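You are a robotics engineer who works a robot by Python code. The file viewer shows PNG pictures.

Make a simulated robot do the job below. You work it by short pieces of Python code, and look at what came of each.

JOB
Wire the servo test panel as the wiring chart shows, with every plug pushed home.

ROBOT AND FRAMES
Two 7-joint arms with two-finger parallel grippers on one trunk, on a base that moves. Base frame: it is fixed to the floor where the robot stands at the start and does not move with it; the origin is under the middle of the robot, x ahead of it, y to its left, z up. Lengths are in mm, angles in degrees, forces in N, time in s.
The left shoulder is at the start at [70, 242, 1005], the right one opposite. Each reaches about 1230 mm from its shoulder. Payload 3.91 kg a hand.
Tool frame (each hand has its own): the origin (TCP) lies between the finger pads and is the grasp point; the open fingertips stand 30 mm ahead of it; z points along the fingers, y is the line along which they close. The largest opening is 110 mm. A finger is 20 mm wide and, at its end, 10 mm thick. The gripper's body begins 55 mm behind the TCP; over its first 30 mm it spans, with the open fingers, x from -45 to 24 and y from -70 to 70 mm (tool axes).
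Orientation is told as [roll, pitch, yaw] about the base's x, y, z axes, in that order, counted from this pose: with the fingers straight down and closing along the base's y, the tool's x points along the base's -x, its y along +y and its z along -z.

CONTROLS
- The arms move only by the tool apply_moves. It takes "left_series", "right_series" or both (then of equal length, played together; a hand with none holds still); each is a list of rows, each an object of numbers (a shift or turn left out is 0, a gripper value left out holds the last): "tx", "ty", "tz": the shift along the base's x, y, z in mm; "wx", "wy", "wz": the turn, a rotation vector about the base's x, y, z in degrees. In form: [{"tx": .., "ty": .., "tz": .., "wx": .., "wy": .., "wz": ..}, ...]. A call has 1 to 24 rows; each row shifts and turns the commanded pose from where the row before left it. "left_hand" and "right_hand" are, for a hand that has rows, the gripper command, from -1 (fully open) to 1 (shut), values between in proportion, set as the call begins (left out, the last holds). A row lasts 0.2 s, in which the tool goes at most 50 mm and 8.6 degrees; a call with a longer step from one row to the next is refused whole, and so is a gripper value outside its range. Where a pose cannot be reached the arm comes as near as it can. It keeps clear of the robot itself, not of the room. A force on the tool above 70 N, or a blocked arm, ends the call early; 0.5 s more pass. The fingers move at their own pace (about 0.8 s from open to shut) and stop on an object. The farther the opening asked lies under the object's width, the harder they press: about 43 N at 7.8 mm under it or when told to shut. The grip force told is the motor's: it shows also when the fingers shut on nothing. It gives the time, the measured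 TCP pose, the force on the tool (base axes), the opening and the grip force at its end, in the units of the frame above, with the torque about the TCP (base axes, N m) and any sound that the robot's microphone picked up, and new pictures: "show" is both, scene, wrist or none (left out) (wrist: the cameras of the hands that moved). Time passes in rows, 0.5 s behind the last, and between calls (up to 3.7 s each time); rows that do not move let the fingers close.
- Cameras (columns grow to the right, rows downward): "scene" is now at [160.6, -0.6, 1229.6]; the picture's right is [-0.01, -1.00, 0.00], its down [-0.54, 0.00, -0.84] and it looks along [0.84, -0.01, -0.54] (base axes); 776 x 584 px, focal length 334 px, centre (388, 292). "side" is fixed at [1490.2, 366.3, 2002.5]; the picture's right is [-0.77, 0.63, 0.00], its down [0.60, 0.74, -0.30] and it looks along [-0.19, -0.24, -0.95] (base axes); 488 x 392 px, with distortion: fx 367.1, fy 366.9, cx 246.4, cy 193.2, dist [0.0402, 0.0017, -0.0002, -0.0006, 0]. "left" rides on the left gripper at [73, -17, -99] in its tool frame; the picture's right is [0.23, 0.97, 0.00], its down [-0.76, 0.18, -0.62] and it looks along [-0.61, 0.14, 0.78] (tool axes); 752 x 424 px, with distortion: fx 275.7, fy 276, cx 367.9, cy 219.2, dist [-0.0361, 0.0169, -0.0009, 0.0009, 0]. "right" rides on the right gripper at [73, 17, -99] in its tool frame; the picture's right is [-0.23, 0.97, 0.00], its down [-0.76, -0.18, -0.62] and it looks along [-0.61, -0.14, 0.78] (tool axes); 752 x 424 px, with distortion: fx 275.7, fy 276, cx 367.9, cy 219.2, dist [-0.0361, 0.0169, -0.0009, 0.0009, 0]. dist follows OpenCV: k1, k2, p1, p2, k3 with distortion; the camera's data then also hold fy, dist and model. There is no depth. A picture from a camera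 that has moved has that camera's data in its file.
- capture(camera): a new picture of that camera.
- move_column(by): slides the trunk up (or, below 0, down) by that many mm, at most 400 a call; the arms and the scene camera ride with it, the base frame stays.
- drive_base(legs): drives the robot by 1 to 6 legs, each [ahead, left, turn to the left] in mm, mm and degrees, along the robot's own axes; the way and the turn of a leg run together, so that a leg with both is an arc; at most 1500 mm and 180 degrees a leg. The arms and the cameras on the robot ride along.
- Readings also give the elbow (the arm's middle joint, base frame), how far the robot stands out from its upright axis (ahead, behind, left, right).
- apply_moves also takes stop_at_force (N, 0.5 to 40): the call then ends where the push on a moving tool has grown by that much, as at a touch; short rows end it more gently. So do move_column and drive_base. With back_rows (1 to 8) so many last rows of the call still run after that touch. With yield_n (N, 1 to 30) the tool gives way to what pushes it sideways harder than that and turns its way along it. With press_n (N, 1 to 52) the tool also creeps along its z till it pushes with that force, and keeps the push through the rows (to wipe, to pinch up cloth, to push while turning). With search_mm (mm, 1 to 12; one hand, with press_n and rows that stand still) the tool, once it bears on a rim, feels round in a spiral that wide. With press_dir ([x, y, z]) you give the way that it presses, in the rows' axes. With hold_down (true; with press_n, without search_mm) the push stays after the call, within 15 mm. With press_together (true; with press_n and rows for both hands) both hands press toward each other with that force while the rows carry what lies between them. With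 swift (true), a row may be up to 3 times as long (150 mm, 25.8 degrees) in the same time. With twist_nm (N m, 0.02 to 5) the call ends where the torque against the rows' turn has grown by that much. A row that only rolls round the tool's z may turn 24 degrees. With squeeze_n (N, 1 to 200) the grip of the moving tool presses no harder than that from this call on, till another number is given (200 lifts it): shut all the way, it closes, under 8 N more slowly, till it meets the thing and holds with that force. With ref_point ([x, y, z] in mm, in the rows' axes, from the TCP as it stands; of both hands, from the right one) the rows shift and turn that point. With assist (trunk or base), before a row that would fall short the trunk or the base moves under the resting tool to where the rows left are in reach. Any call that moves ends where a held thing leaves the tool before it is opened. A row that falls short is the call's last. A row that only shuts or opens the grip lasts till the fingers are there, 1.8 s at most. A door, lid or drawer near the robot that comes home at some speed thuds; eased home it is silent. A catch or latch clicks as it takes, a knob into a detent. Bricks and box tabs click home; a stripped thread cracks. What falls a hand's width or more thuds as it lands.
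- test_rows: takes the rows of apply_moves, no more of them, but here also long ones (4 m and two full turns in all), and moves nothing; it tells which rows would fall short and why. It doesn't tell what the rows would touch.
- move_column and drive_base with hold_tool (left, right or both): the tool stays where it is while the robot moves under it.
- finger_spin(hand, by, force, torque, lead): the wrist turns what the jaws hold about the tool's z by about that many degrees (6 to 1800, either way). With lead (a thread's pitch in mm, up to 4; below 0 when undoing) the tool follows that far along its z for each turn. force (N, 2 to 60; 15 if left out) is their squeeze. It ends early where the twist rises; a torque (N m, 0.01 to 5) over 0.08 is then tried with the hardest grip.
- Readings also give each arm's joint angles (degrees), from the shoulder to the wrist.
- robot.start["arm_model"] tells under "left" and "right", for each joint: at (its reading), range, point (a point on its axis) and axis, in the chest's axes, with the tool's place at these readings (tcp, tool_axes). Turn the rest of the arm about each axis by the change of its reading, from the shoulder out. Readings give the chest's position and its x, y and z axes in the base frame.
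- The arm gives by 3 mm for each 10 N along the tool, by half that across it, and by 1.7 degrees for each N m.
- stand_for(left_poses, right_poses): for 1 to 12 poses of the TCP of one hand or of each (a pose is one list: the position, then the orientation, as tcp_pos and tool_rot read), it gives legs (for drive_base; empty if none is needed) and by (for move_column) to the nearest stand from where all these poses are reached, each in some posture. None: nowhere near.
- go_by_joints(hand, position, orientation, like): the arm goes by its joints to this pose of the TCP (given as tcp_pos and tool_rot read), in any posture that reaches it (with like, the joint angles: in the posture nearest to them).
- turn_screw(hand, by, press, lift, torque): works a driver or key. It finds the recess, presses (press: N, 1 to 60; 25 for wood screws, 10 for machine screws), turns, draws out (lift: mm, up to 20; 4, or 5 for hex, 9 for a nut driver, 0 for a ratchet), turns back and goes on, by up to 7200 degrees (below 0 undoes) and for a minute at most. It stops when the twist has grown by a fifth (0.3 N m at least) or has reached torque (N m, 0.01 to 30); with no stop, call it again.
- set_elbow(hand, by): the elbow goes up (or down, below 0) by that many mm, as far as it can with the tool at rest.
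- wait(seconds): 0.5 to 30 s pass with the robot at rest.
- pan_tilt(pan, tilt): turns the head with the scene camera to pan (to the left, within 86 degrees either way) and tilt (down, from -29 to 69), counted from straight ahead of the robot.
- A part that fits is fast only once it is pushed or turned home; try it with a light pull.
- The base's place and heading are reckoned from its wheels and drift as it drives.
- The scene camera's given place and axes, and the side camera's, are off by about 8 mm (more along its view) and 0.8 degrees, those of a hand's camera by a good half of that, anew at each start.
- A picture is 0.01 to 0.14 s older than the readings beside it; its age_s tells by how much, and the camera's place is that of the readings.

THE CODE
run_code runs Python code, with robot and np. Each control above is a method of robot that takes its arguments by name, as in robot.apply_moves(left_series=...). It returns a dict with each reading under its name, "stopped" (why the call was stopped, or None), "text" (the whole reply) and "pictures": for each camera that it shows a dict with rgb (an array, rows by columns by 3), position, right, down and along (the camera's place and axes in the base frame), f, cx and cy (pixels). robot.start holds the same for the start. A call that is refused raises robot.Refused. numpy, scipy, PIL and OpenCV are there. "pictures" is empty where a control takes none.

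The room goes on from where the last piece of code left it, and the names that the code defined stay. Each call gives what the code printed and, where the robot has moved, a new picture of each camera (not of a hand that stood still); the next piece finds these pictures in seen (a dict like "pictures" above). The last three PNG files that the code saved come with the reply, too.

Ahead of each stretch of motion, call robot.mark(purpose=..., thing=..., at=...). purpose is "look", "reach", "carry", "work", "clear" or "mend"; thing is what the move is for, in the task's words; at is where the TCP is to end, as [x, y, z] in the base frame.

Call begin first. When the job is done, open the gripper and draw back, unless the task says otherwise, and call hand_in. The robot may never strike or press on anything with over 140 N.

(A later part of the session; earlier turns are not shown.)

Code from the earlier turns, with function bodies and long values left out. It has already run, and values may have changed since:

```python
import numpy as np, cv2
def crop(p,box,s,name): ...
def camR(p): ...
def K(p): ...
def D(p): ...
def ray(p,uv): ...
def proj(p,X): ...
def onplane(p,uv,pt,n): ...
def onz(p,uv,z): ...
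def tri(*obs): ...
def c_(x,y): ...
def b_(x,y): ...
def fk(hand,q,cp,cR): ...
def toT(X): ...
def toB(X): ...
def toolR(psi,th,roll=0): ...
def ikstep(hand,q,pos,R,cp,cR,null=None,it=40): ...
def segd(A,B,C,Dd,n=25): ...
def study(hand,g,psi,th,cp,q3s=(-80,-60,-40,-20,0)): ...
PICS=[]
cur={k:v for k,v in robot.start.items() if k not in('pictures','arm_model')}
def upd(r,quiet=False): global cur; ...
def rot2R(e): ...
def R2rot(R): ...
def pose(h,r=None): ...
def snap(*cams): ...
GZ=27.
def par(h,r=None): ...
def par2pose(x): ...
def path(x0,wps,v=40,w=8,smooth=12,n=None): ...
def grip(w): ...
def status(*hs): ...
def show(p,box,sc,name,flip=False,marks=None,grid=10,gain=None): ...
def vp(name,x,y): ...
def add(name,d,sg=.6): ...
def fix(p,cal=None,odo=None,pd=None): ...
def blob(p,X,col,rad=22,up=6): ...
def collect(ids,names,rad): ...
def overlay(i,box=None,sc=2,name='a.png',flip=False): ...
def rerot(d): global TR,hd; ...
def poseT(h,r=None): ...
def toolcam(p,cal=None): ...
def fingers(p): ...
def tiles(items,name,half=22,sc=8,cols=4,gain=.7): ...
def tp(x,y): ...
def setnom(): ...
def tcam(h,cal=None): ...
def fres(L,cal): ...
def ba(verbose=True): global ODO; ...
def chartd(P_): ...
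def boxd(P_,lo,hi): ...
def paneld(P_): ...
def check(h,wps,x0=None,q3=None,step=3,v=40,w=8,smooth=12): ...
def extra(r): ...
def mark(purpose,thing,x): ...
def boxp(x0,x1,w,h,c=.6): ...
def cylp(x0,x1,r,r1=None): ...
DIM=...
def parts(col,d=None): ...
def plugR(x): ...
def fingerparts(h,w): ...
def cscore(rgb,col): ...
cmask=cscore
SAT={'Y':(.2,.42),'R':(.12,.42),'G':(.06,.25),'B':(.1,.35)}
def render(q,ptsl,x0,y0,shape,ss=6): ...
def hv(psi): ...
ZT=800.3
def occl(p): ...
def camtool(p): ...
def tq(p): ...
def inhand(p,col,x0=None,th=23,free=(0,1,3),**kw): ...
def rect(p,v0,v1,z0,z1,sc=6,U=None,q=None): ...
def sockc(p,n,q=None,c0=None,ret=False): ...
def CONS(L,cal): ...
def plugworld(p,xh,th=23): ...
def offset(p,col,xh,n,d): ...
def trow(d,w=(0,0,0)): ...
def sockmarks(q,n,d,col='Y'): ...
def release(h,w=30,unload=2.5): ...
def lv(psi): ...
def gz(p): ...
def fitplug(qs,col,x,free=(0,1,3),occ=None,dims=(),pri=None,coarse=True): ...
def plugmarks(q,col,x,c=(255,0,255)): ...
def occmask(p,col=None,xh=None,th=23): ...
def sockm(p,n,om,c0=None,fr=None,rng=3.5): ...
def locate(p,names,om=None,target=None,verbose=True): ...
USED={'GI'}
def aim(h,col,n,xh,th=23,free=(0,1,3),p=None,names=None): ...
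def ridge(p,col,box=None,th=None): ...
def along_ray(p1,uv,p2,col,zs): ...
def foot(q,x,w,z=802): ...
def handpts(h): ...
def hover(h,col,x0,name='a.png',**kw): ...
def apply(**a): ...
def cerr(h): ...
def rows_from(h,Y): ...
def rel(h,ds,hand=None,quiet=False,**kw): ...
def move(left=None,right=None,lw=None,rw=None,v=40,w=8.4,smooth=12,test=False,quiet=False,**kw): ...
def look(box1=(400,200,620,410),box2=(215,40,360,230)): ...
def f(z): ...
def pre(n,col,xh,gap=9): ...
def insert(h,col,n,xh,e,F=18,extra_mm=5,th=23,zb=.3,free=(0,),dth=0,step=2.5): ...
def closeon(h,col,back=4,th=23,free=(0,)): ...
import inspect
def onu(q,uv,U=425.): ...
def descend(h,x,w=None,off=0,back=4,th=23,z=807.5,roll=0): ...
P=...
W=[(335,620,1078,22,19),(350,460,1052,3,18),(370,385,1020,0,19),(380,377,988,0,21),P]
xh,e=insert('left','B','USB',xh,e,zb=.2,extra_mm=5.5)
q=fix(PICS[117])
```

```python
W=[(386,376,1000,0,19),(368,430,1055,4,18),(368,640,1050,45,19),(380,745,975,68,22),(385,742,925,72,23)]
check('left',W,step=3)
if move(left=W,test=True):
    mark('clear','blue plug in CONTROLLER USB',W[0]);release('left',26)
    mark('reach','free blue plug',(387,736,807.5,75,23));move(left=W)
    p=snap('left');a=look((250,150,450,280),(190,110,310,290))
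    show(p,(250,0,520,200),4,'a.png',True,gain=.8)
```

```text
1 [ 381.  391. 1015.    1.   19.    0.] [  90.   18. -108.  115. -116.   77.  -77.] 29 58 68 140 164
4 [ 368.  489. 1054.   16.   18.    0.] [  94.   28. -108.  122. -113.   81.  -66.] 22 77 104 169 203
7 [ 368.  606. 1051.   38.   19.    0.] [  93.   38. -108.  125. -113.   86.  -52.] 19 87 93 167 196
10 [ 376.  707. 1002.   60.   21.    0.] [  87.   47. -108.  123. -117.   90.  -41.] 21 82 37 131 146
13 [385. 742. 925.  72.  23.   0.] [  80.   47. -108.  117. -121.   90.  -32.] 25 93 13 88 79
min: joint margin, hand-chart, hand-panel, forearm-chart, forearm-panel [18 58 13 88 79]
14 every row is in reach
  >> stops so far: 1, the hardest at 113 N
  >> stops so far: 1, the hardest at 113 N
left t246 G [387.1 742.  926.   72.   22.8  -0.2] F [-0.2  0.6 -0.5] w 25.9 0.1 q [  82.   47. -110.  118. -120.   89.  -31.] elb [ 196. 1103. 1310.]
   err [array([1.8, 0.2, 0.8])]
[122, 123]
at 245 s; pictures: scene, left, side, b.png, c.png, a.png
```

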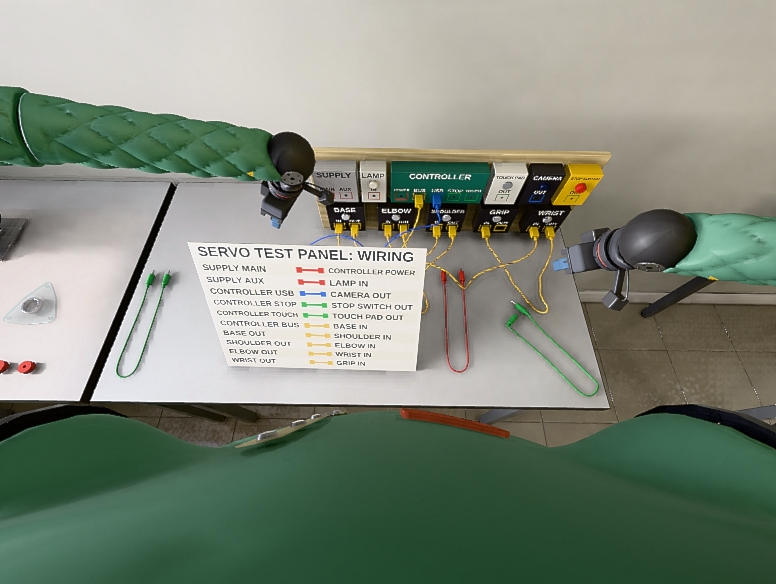

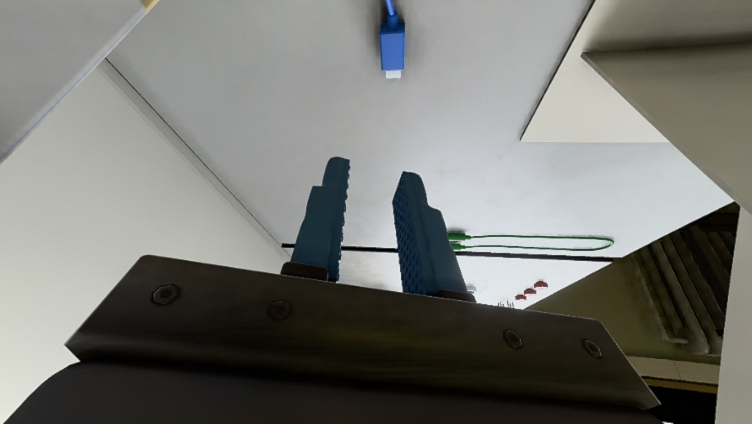

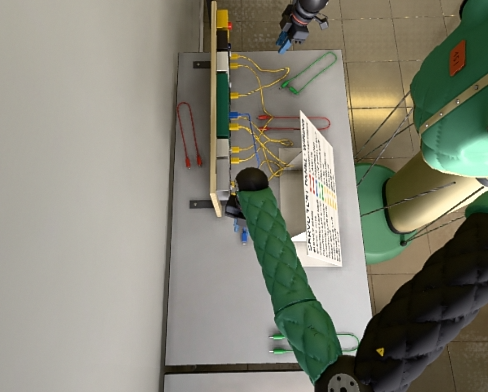

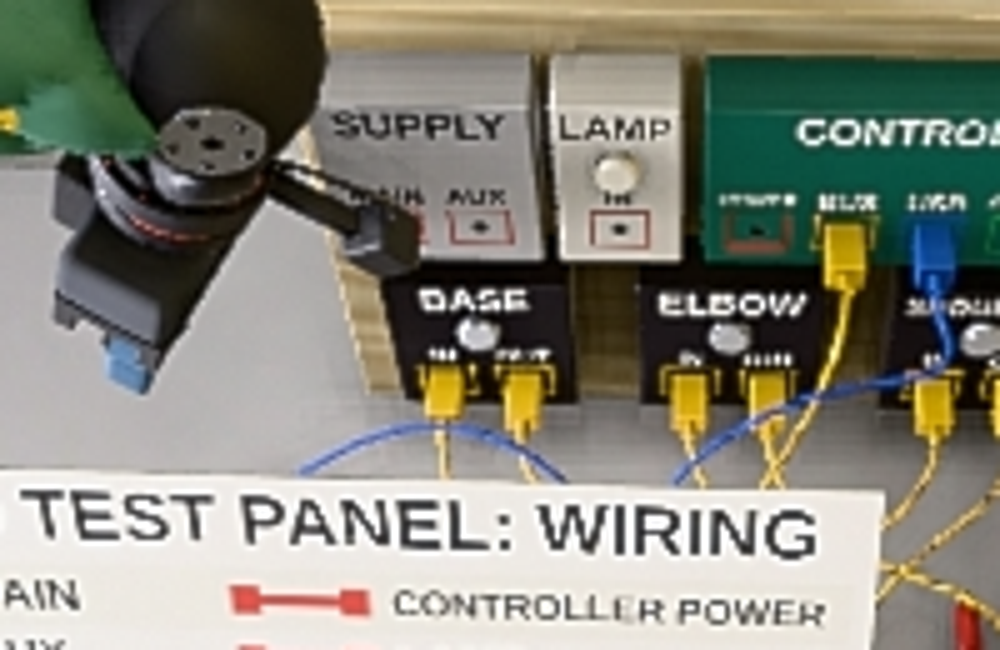

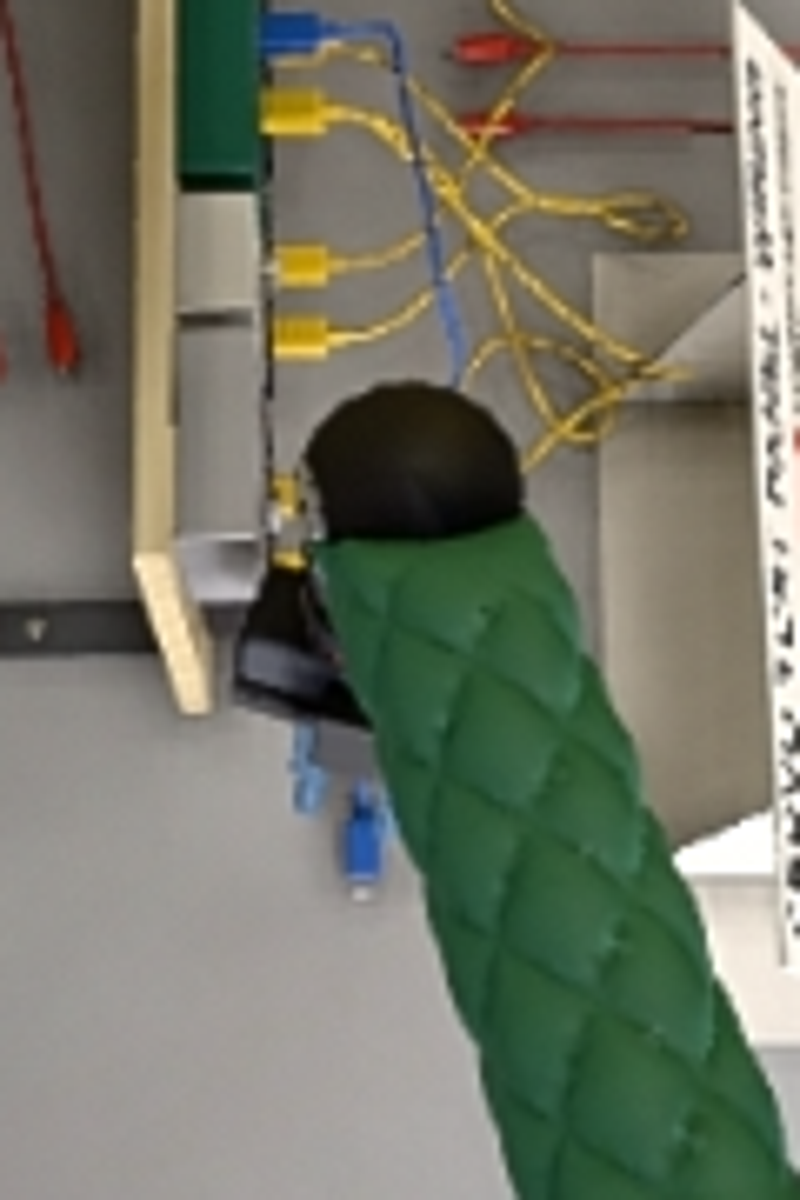

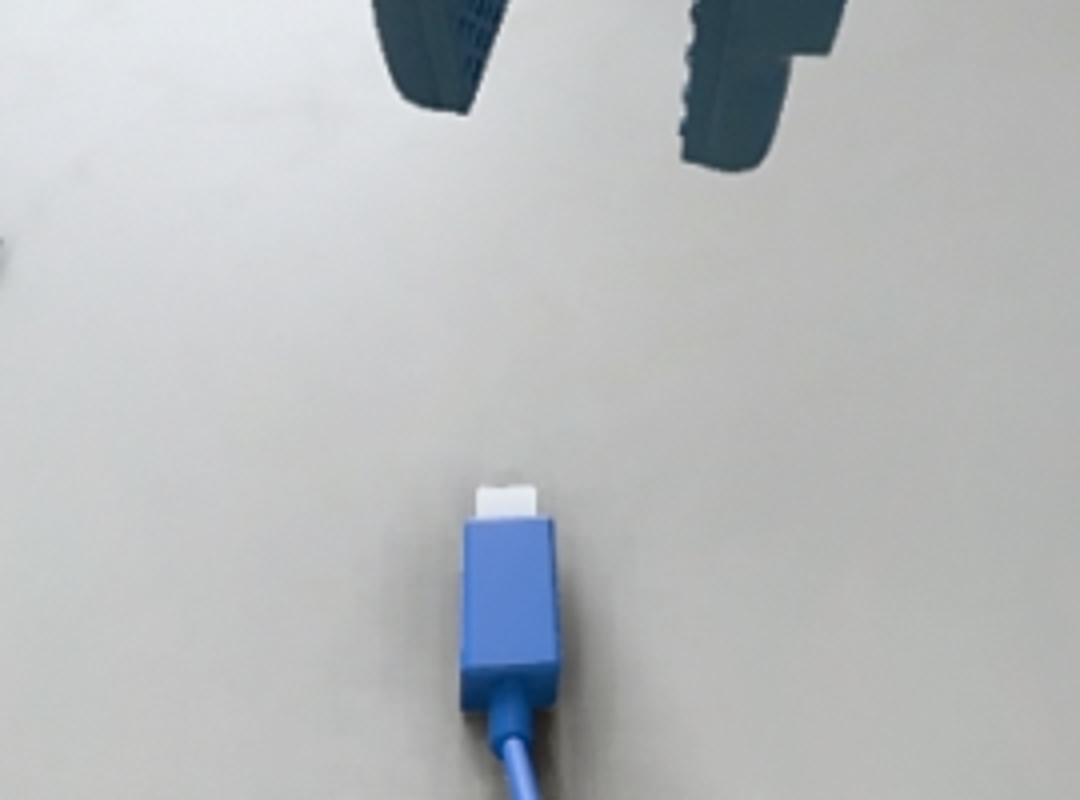

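```python
q=fix(p);c0=onz(q,(393,42),806.4);x=fitplug([q],'B',(c0[0],c0[1],806.4,88));print(x,fitplug([fix(a[1])],'B',x))
show(p,(350,0,440,90),9,'a.png',True,marks=plugmarks(q,'B',x))
cp=toT(cur['chest position']);H=handpts('left')
for ps in(70,75,80,85):
  for ro in(0,-4):
    g=x[:3]-4*hv(ps);R=toolR(ps,23,ro);o=[]
    for z in(807,860,920):
        Pn=np.r_[g[:2],z]-GZ*R[:,2]+H[:,:3]@R.T;d=paneld(Pn)-H[:,3];o.append((int(d.min()),int(d.argmin())))
    print(ps,ro,o,Pn[-4].round())
print(len(H))
```

```text
[382.3 739.3 806.4  89.3   0.    0. ] [383.1 737.5 806.4  86.5   0.    0. ]
70 0 [(16, 31), (16, 31), (16, 31)] [ 355.  608. 1014.]
70 -4 [(23, 31), (23, 31), (23, 31)] [ 348.  610. 1015.]
75 0 [(9, 32), (9, 32), (9, 32)] [ 366.  606. 1014.]
75 -4 [(17, 32), (17, 32), (17, 32)] [ 360.  608. 1015.]
80 0 [(8, 32), (8, 32), (8, 32)] [ 378.  605. 1014.]
80 -4 [(12, 32), (12, 32), (12, 32)] [ 371.  606. 1015.]
85 0 [(0, 48), (7, 48), (10, 45)] [ 390.  605. 1014.]
85 -4 [(12, 32), (12, 32), (12, 32)] [ 383.  606. 1015.]
49
at 245 s; pictures: a.png
```

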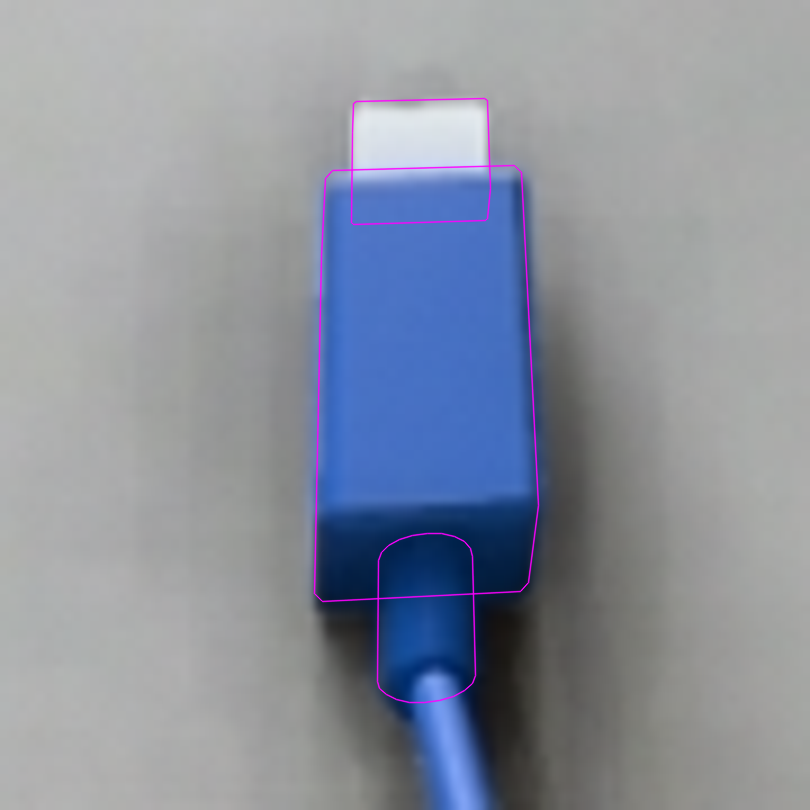

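```python
x=np.array([382.4,738.5,806.4,72.,0,0])
ok=descend('left',x,w=32,back=4.5,z=807.6)
p=snap('left');q=fix(p);x1=fitplug([q],'B',(382.4,738.5,806.4,88),occ=[occl(p)]);print(x1,'along',(x1[:3]-par('left')[:3])@hv(72),'left',(x1[:3]-par('left')[:3])@lv(72))
show(p,(290,100,470,240),6,'a.png',True,gain=.7,marks=plugmarks(q,'B',x1))
```

```text
>> stops so far: 1, the hardest at 113 N
left t248 G [381.4 733.7 806.4  72.1  22.9   0.1] F [0.3 0.5 0.6] w 31.7 0.0 q [  74.   42. -113.  111. -128.   84.  -29.] elb [ 208. 1072. 1244.]
[383.1 741.8 806.4  87.4   0.    0. ] along 8.220291262692642 left 0.8471531143262959
at 248 s; pictures: scene, left, side, a.png
```

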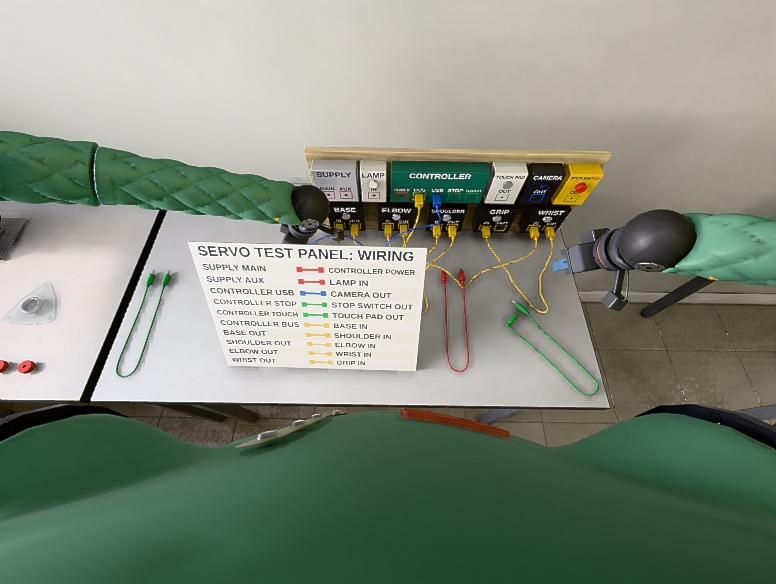

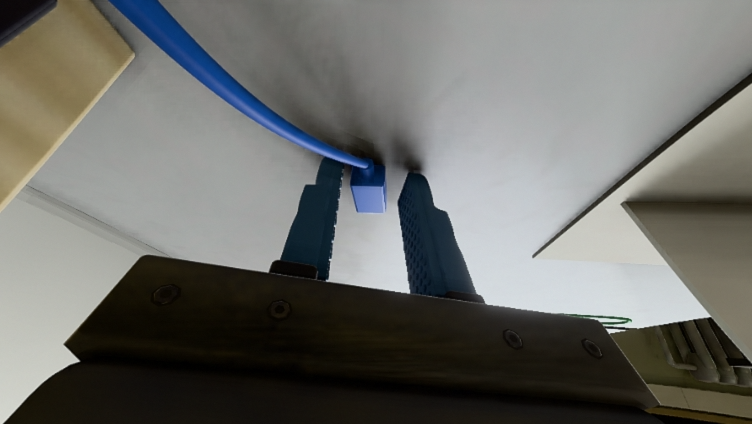

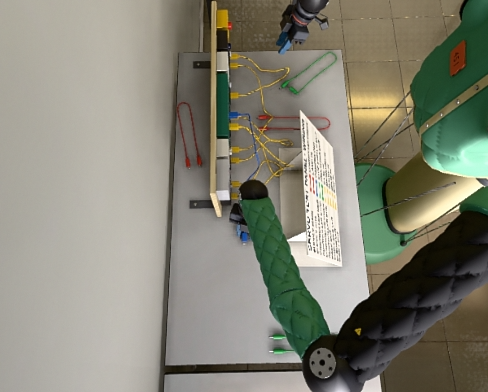

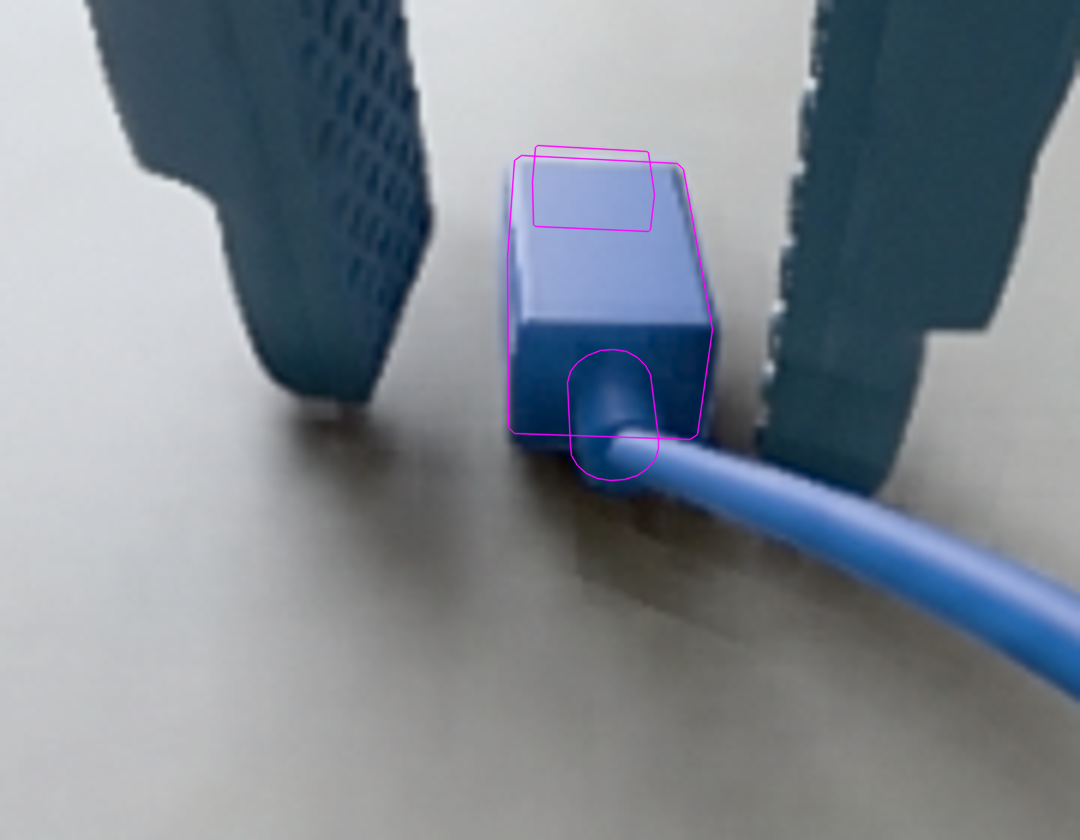

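```python
def closeon(h,col,back=4,th=23,free=(0,),shift=None):
    r=rel(h,([tuple(shift)] if shift is not None else [])+[(0,0,0)]*(1 if shift is None else 4),hand=0);p=snap(h);z=ZT+DIM[col]['H']/2-gz(p)
    if cur[h+'_ft_force'][2]>1.8: z=min(z,DIM[col]['H']/2-6.3)
    xh,c=inhand(p,col,(back,0,z,0),th,coarse=False,free=free)
    if abs(xh[0]-back)>6: print('fit doubtful',xh);xh[0]=back
    print('pic',p['id'],'in hand',xh)
    show(p,(290,120,450,240),6,'h.png',True,gain=.7,marks=plugmarks(c,col,xh));return xh
xh=closeon('left','B',5,shift=2*hv(72)+[0,0,.4])
p=PICS[107];q=fix(p)
xs=[]
for v in(1046,1085):
    r=fitplug([q],'G',(288,v,806.5,0));print(r);xs.append(r)
show(p,(625,85,752,185),8,'a.png',True,marks=sum([plugmarks(q,'G',k) for k in xs],[]))
q=fix(a[0]);show(a[0],(490,290,550,340),14,'b.png')
```

```text
>> stops so far: 1, the hardest at 113 N
left t249 G [382.9 736.1 806.8  72.   23.5   0.3] F [-0.1  0.9  0.3] w 15.7 43.1 q [  74.   42. -113.  110. -128.   84.  -29.] elb [ 206. 1075. 1246.]
pic 125 in hand [ 9.   0.  -0.4  0.   0.   0. ]
[ 285.8 1046.2  806.5   -0.5    0.     0. ]
[ 285.9 1086.3  806.5   -2.2    0.     0. ]
at 249 s; pictures: scene, left, side, h.png, a.png, b.png
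```

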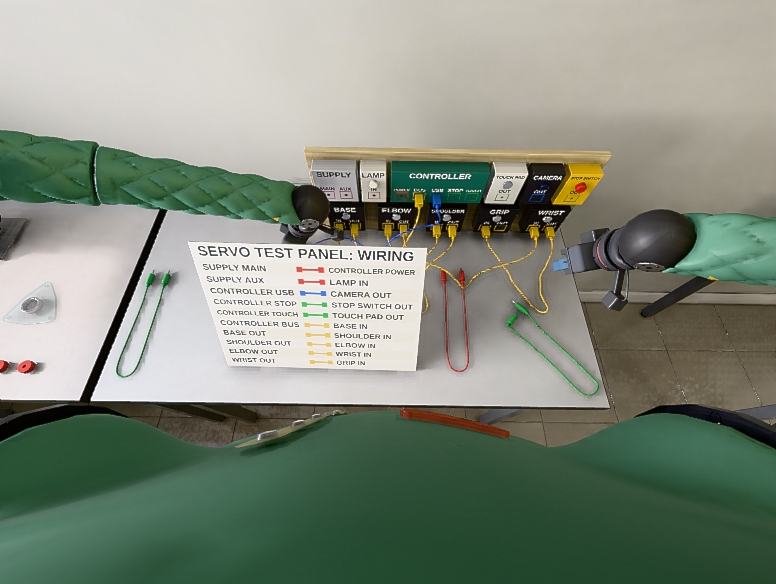

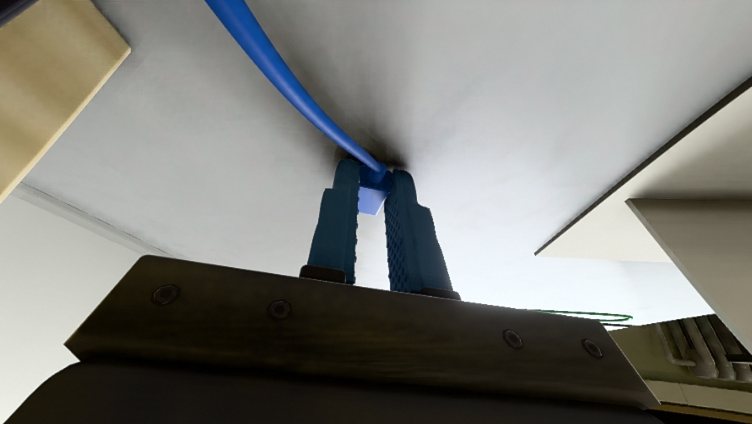

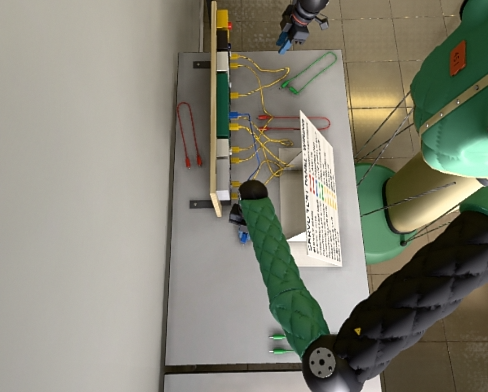

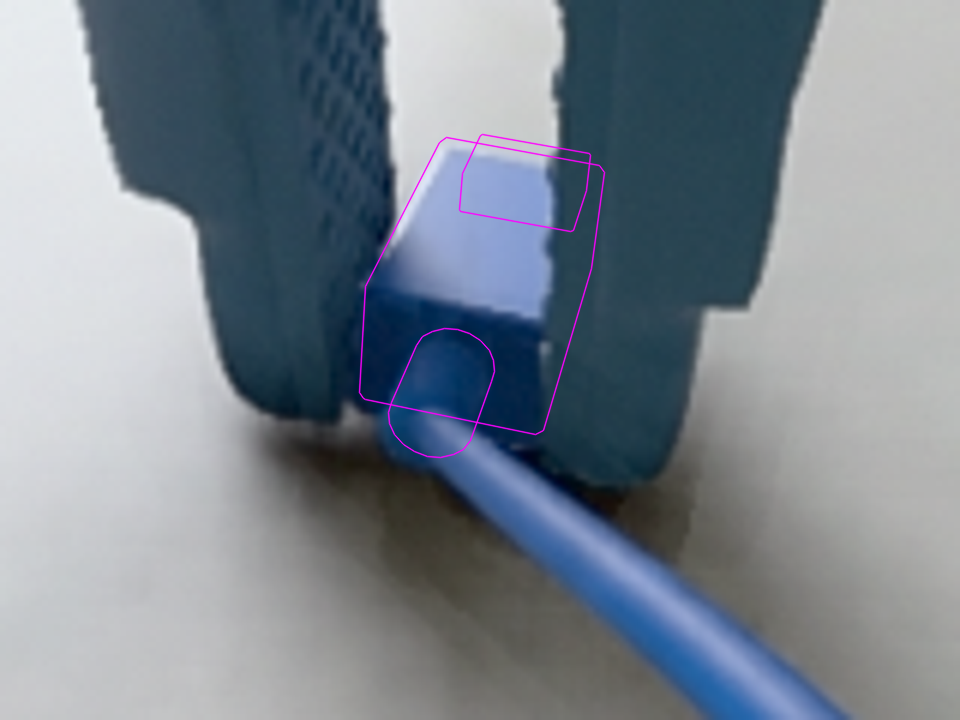

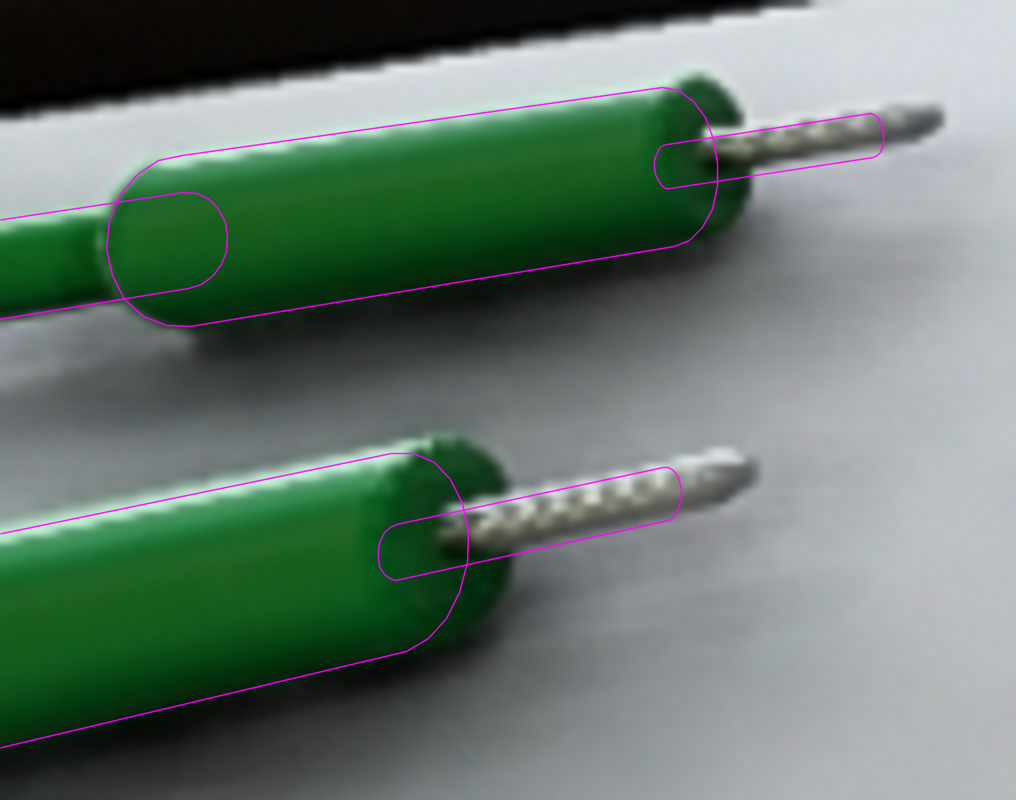

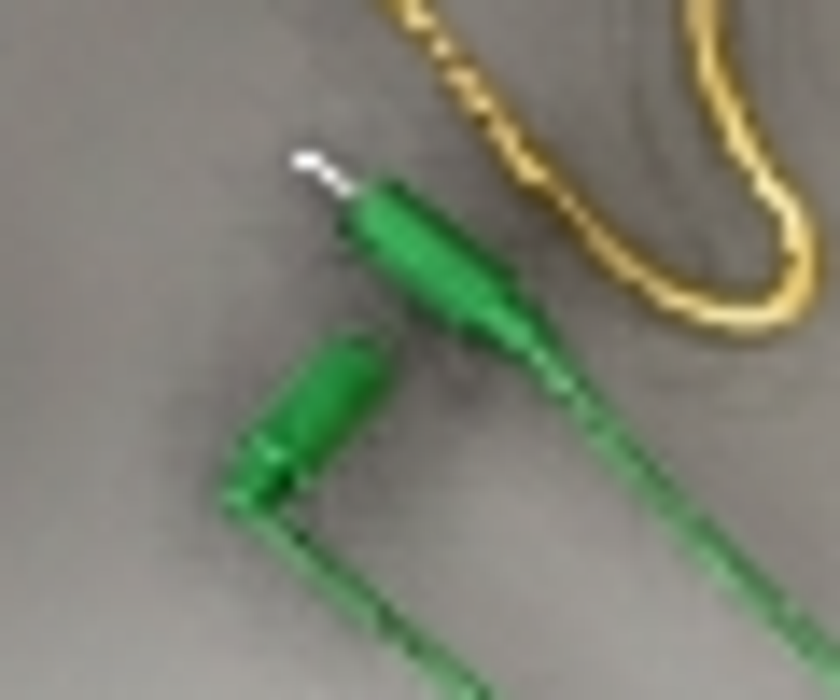

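```python
DIM['G'].update(L=27,W=12.8,H=12.8,nl=13.3,nw=3.5,nh=3.5,rl=8);DIM['R'].update(L=27,W=12.8,H=12.8,rl=8)
xh=np.array([7.7,0,-.4,0,0,0.]);P=pre('CAM','B',xh)
gb=fitplug([fix(a[0]),fix(a[1])],'G',(185,188,806.7,-40));print(gb)
W=[(380,742,860,68,23),(368,730,970,45,21),(360,620,1050,12,19),(360,420,1065,0,18),(366,220,1040,0,19),(376,149,995,0,21),P]
g=gb[:3]-4*hv(gb[3]);WR=[(215,160,940,-15,23),(g[0],g[1],870,gb[3],23),(g[0],g[1],851,gb[3],23)]
check('left',W,step=3);check('right',WR,step=3)
print(move(left=W,right=WR,test=True))
```

```text
[190.8 183.6 806.7 -42.3   0.    0. ]
1 [379. 741. 864.  67.  23.   0.] [  78.   45. -113.  115. -126.   85.  -34.] 29 74 24 49 57
4 [368. 725. 971.  44.  21.   0.] [  87.   49. -113.  125. -124.   83.  -54.] 19 47 42 93 144
7 [ 362.  650. 1028.   21.   20.    0.] [  94.   45. -113.  129. -120.   79.  -70.] 15 49 81 139 189
10 [ 360.  550. 1055.    8.   19.    0.] [  97.   35. -113.  127. -115.   75.  -75.] 17 72 111 167 212
13 [ 360.  434. 1064.    1.   18.    0.] [ 100.   21. -113.  121. -111.   72.  -75.] 23 81 121 179 218
16 [ 363.  320. 1052.    0.   19.    0.] [ 100.    8. -113.  112. -108.   71.  -72.] 31 121 110 178 207
19 [ 368.  207. 1032.    0.   19.    0.] [  98.   -4. -113.  100. -105.   70.  -72.] 19 186 90 204 188
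22 [385. 146. 970.   0.  23.   0.] [  90.  -10. -113.   90. -113.   72.  -72.] 13 234 36 171 131
min: joint margin, hand-chart, hand-panel, forearm-chart, forearm-panel [13 39 15 36 41]
2 [226. 147. 947.  -6.  23.   0.] [  99.   74. -139.  142. -148.   64.  -86.] 2 206 184 265 264
5 [202. 173. 906. -28.  23.   0.] [  92.   62. -139.  142. -150.   75.  -54.] 2 154 189 206 257
8 [188. 186. 851. -42.  23.   0.] [  86.   54. -139.  137. -149.   79.  -34.] 7 108 193 165 245
min: joint margin, hand-chart, hand-panel, forearm-chart, forearm-panel [  1 108 164 165 245]
22 every row is in reach
True
at 249 s; pictures: scene, side
```

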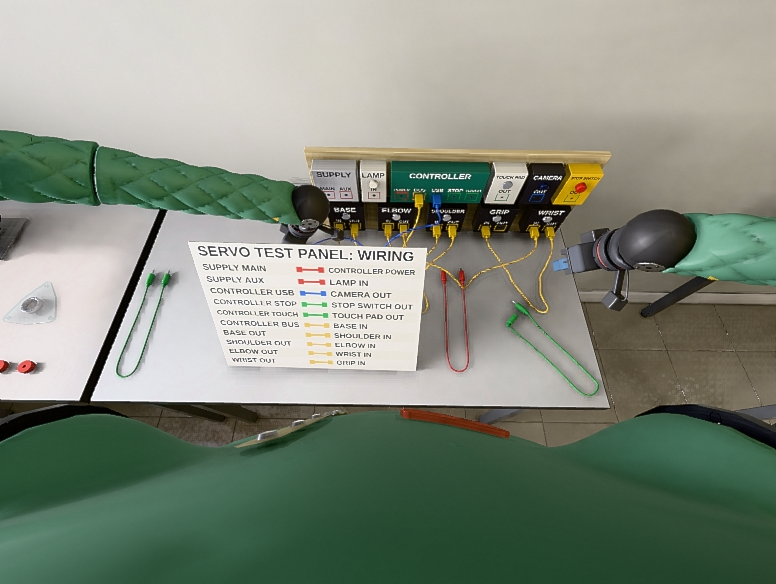

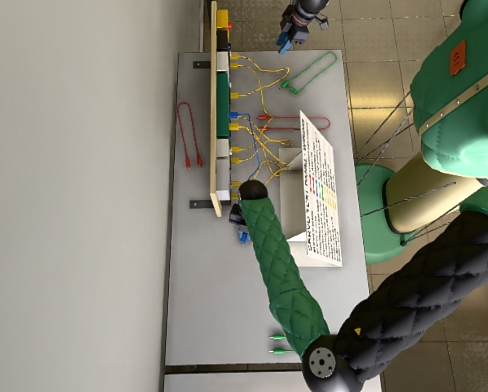

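```python
mark('carry','blue plug to CAMERA OUT',P)
move(left=W,right=WR,v=36)
xh,e=aim('left','B','CAM',xh,free=(0,1))
p=snap('right');show(p,(260,30,480,210),5,'b.png',True,gain=.8)
```

```text
>> stops so far: 1, the hardest at 113 N
left t255 G [386.4 146.8 969.8   0.4  22.4  -0.3] F [-0.2  0.5 -0.5] w 15.5 42.8 q [  86.   -8. -107.   92. -118.   79.  -74.] elb [ 342.  632. 1322.]
right t255 G [187.1 186.5 850.4 -42.1  22.7   0. ] F [-0.1 -0.6 -0.2] w 23.8 0.0 q [  70.   61. -120.  139. -152.   86.  -44.] elb [  89. -212. 1255.]
   err [array([1.3, 0.7, 0. ]), array([-0.6,  0. , -0.5])]
pic 126 in hand [ 8.   1.3 -0.4  0.   0.   0. ]
    STOP [2.12, -1.38] score 0.84 vis 43 53
    TOUCH [1.62, -1.25] score 0.86 vis 43 53
    PAD [1.0, -1.25] score 0.93 vis 43 53
    CAM [0.5, -1.0] score 0.88 vis 14 10
    SW [0.12, -1.0] score 0.96 vis 43 53
panel shift [-0.95, 0.42, -0.54]
tip [415.7 147.7 968.9] socket-tip [8.32, -1.4, -0.28] plug ypr [ 0.2  0.5 -0.4]
at 255 s; pictures: scene, right, left, side, a.png, b.png
```

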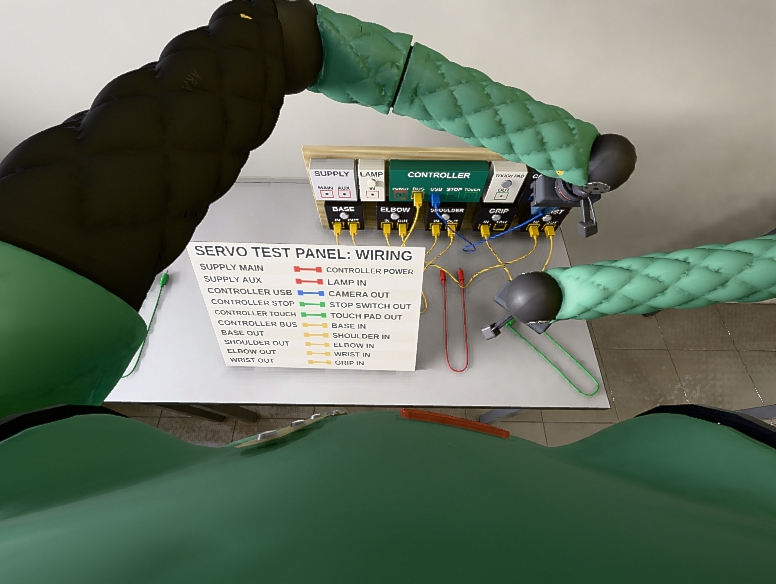

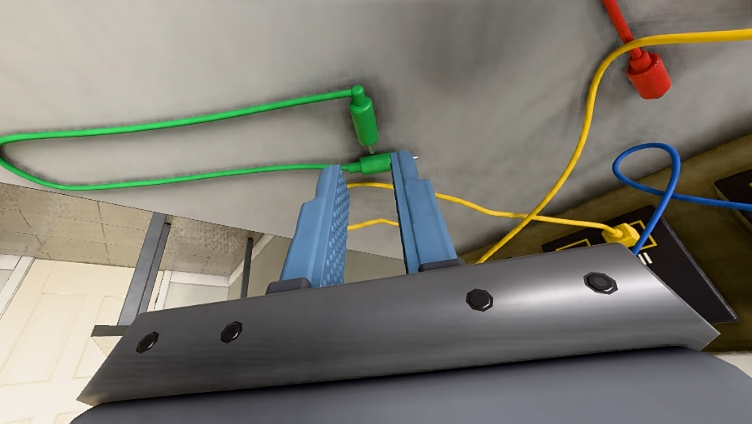

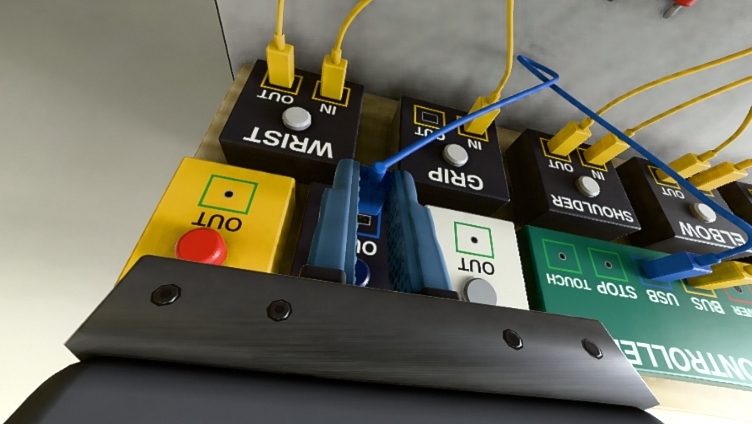

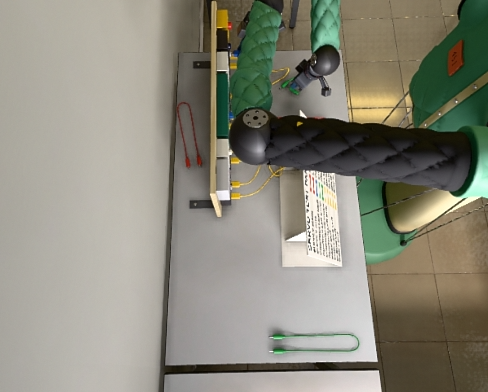

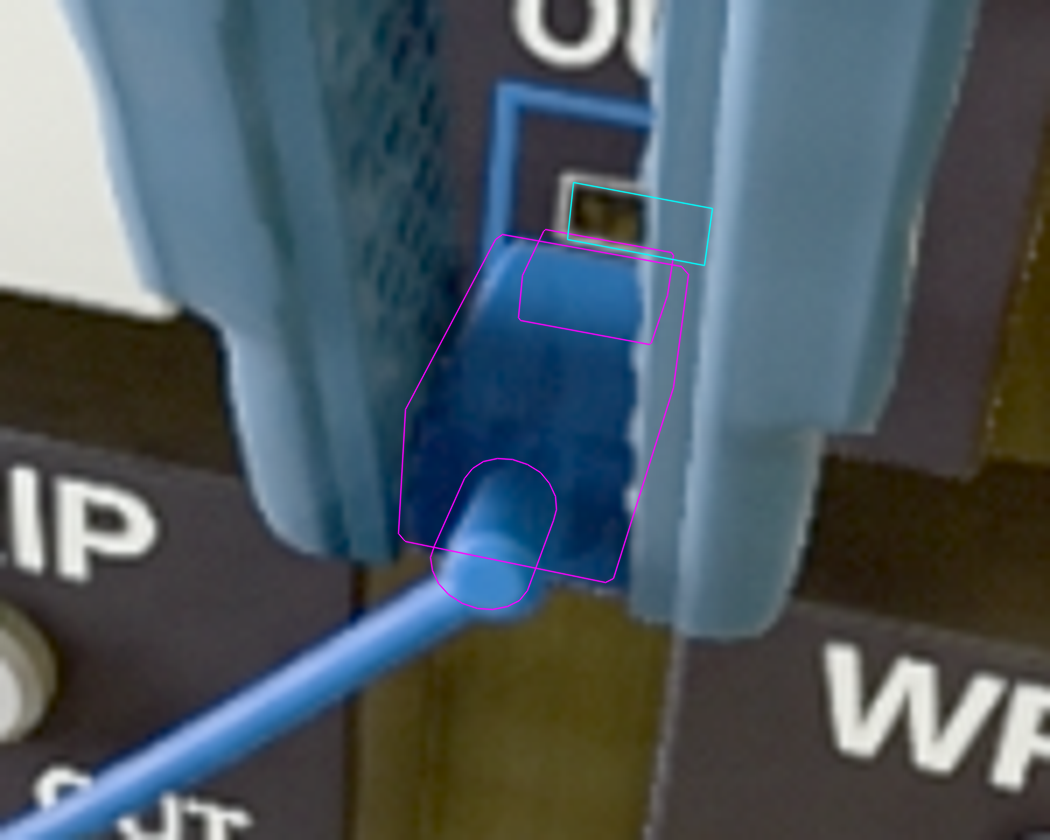

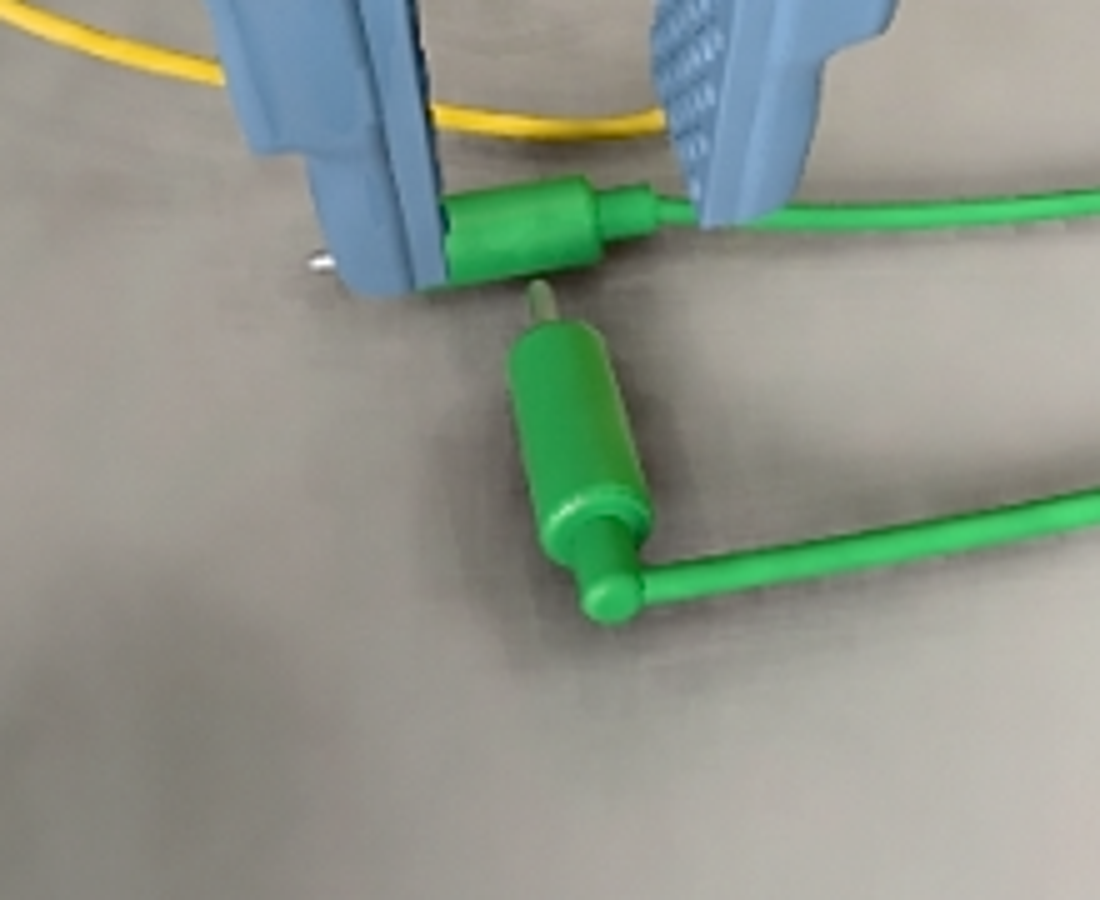

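```python
xh=np.array([7.4,.35,-.4,0,0,0.]);e=offset(PICS[126],'B',xh,'CAM',np.array([-.95,.42,-.54]))
xh,e=insert('left','B','CAM',xh,e,zb=.2,extra_mm=5.5)
```

```text
tip [415.1 146.8 968.9] socket-tip [8.88, -0.47, -0.29] plug ypr [ 0.2  0.5 -0.4]
  >> heard: snap
  >> stops so far: 1, the hardest at 113 N
left t257 G [403.6 146.4 969.    0.3  22.   -0.1] F [-13.4   2.4   1.5] w 15.5 42.8 q [  86.   -8. -107.   90. -117.   78.  -76.] elb [ 341.  631. 1320.]
moved [17.1 -0.4 -0.9 -0.1 -0.4  0.2] expected 17.37672529070727 torque [0.07, 0.24, 0.1]
pic 128 in hand [ 8.   0.3 -0.4  0.   0.   0. ]
    STOP [-0.25, -0.75] score 0.84 vis 43 53
    TOUCH [-0.25, -0.75] score 0.86 vis 43 53
    PAD [-0.25, -0.75] score 0.94 vis 43 53
    SW [0.38, -0.62] score 0.95 vis 43 53
panel shift [0.37, 0.14, -0.91]
tip [434.3 146.3 968.4] socket-tip [-9.03, -0.28, -0.17] plug ypr [ 0.2  1.1 -0.2]
at 257 s; pictures: scene, left, side, a.png
```

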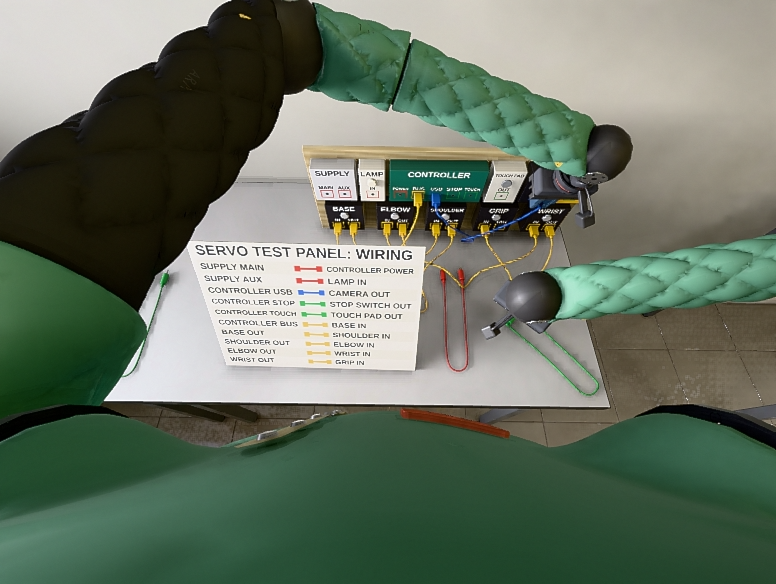

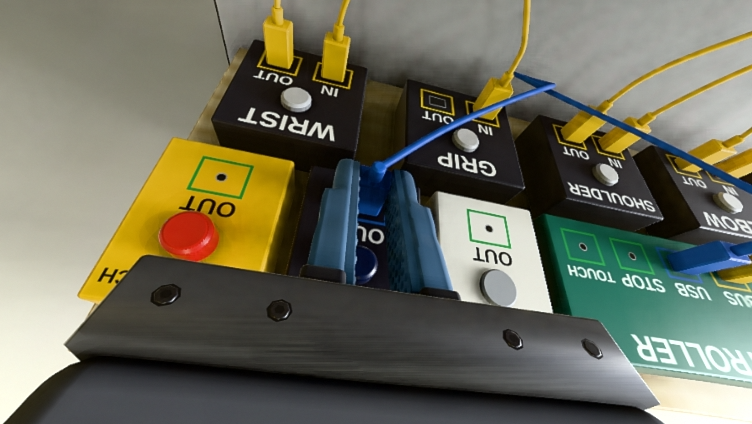

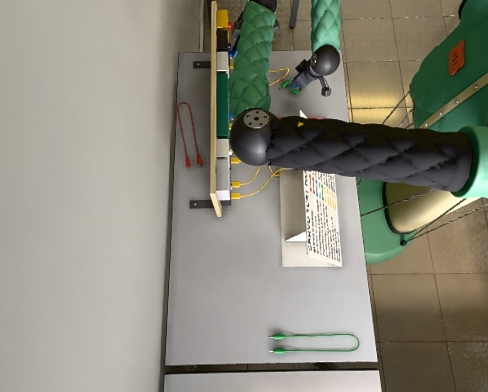

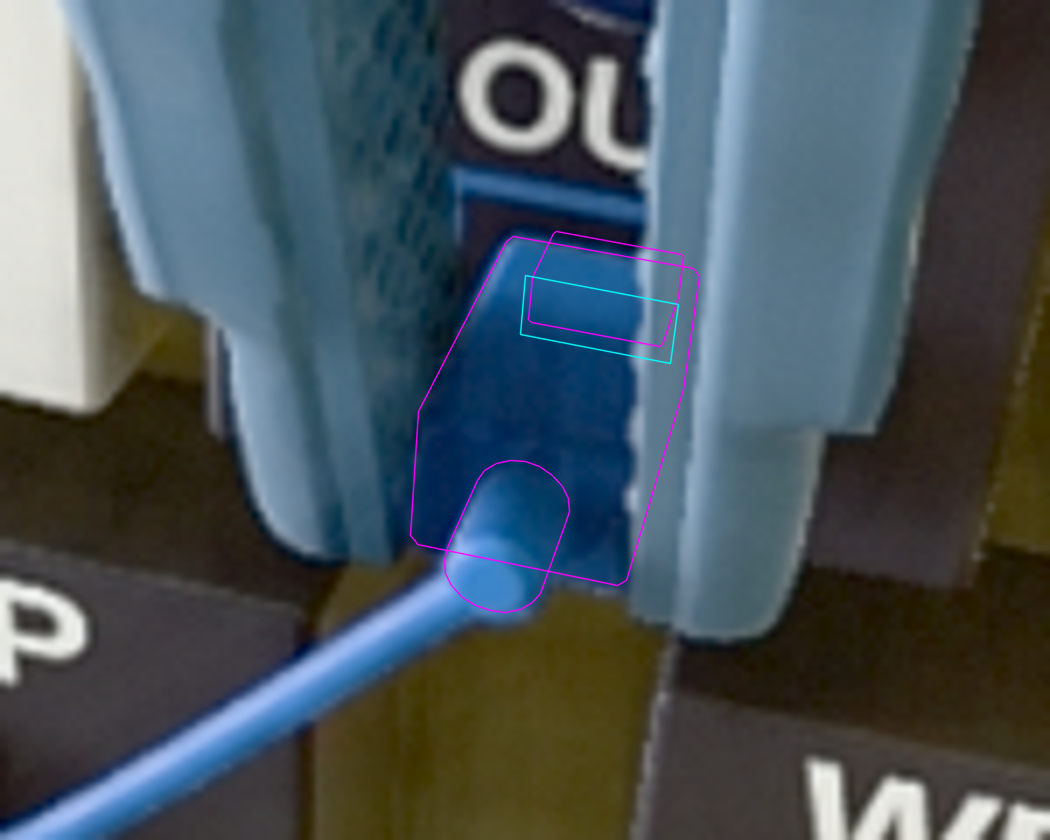

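```python
USED.add('CAM')
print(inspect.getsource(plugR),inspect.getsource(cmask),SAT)
p=PICS[127];q=fix(p)
for fr in[(0,1,3),(0,1,2,3,4)]:
    xb=fitplug([q],'G',(190.8,183.6,806.7,-40),free=fr,occ=[occl(p)]);print(xb)
xb2=fitplug([q,fix(PICS[122]),fix(PICS[123])],'G',xb,free=(0,1,2,3,4),occ=[occl(p),None,None]);print(xb2)
xa=fitplug([fix(PICS[122]),fix(PICS[123])],'G',(210,165,806.7,40));print(xa)
show(p,(320,70,420,180),9,'a.png',True,gain=.8,marks=plugmarks(q,'G',xb)+plugmarks(q,'G',xa,(255,255,0)))
show(p,(320,70,420,180),9,'b.png',True,gain=.8,marks=plugmarks(q,'G',fitplug([q],'G',(190.8,183.6,806.7,-40),occ=[occl(p)])))
```

```text
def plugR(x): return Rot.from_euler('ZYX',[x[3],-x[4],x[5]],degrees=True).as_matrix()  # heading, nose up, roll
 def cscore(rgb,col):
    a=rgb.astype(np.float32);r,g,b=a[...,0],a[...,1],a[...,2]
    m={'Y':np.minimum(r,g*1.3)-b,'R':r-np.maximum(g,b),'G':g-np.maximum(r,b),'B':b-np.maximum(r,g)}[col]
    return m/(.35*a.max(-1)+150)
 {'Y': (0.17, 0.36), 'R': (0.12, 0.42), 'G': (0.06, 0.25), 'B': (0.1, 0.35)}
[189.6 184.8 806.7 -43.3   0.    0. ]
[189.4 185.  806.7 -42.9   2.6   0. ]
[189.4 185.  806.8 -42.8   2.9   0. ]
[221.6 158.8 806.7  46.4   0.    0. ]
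at 257 s; pictures: a.png, b.png
```

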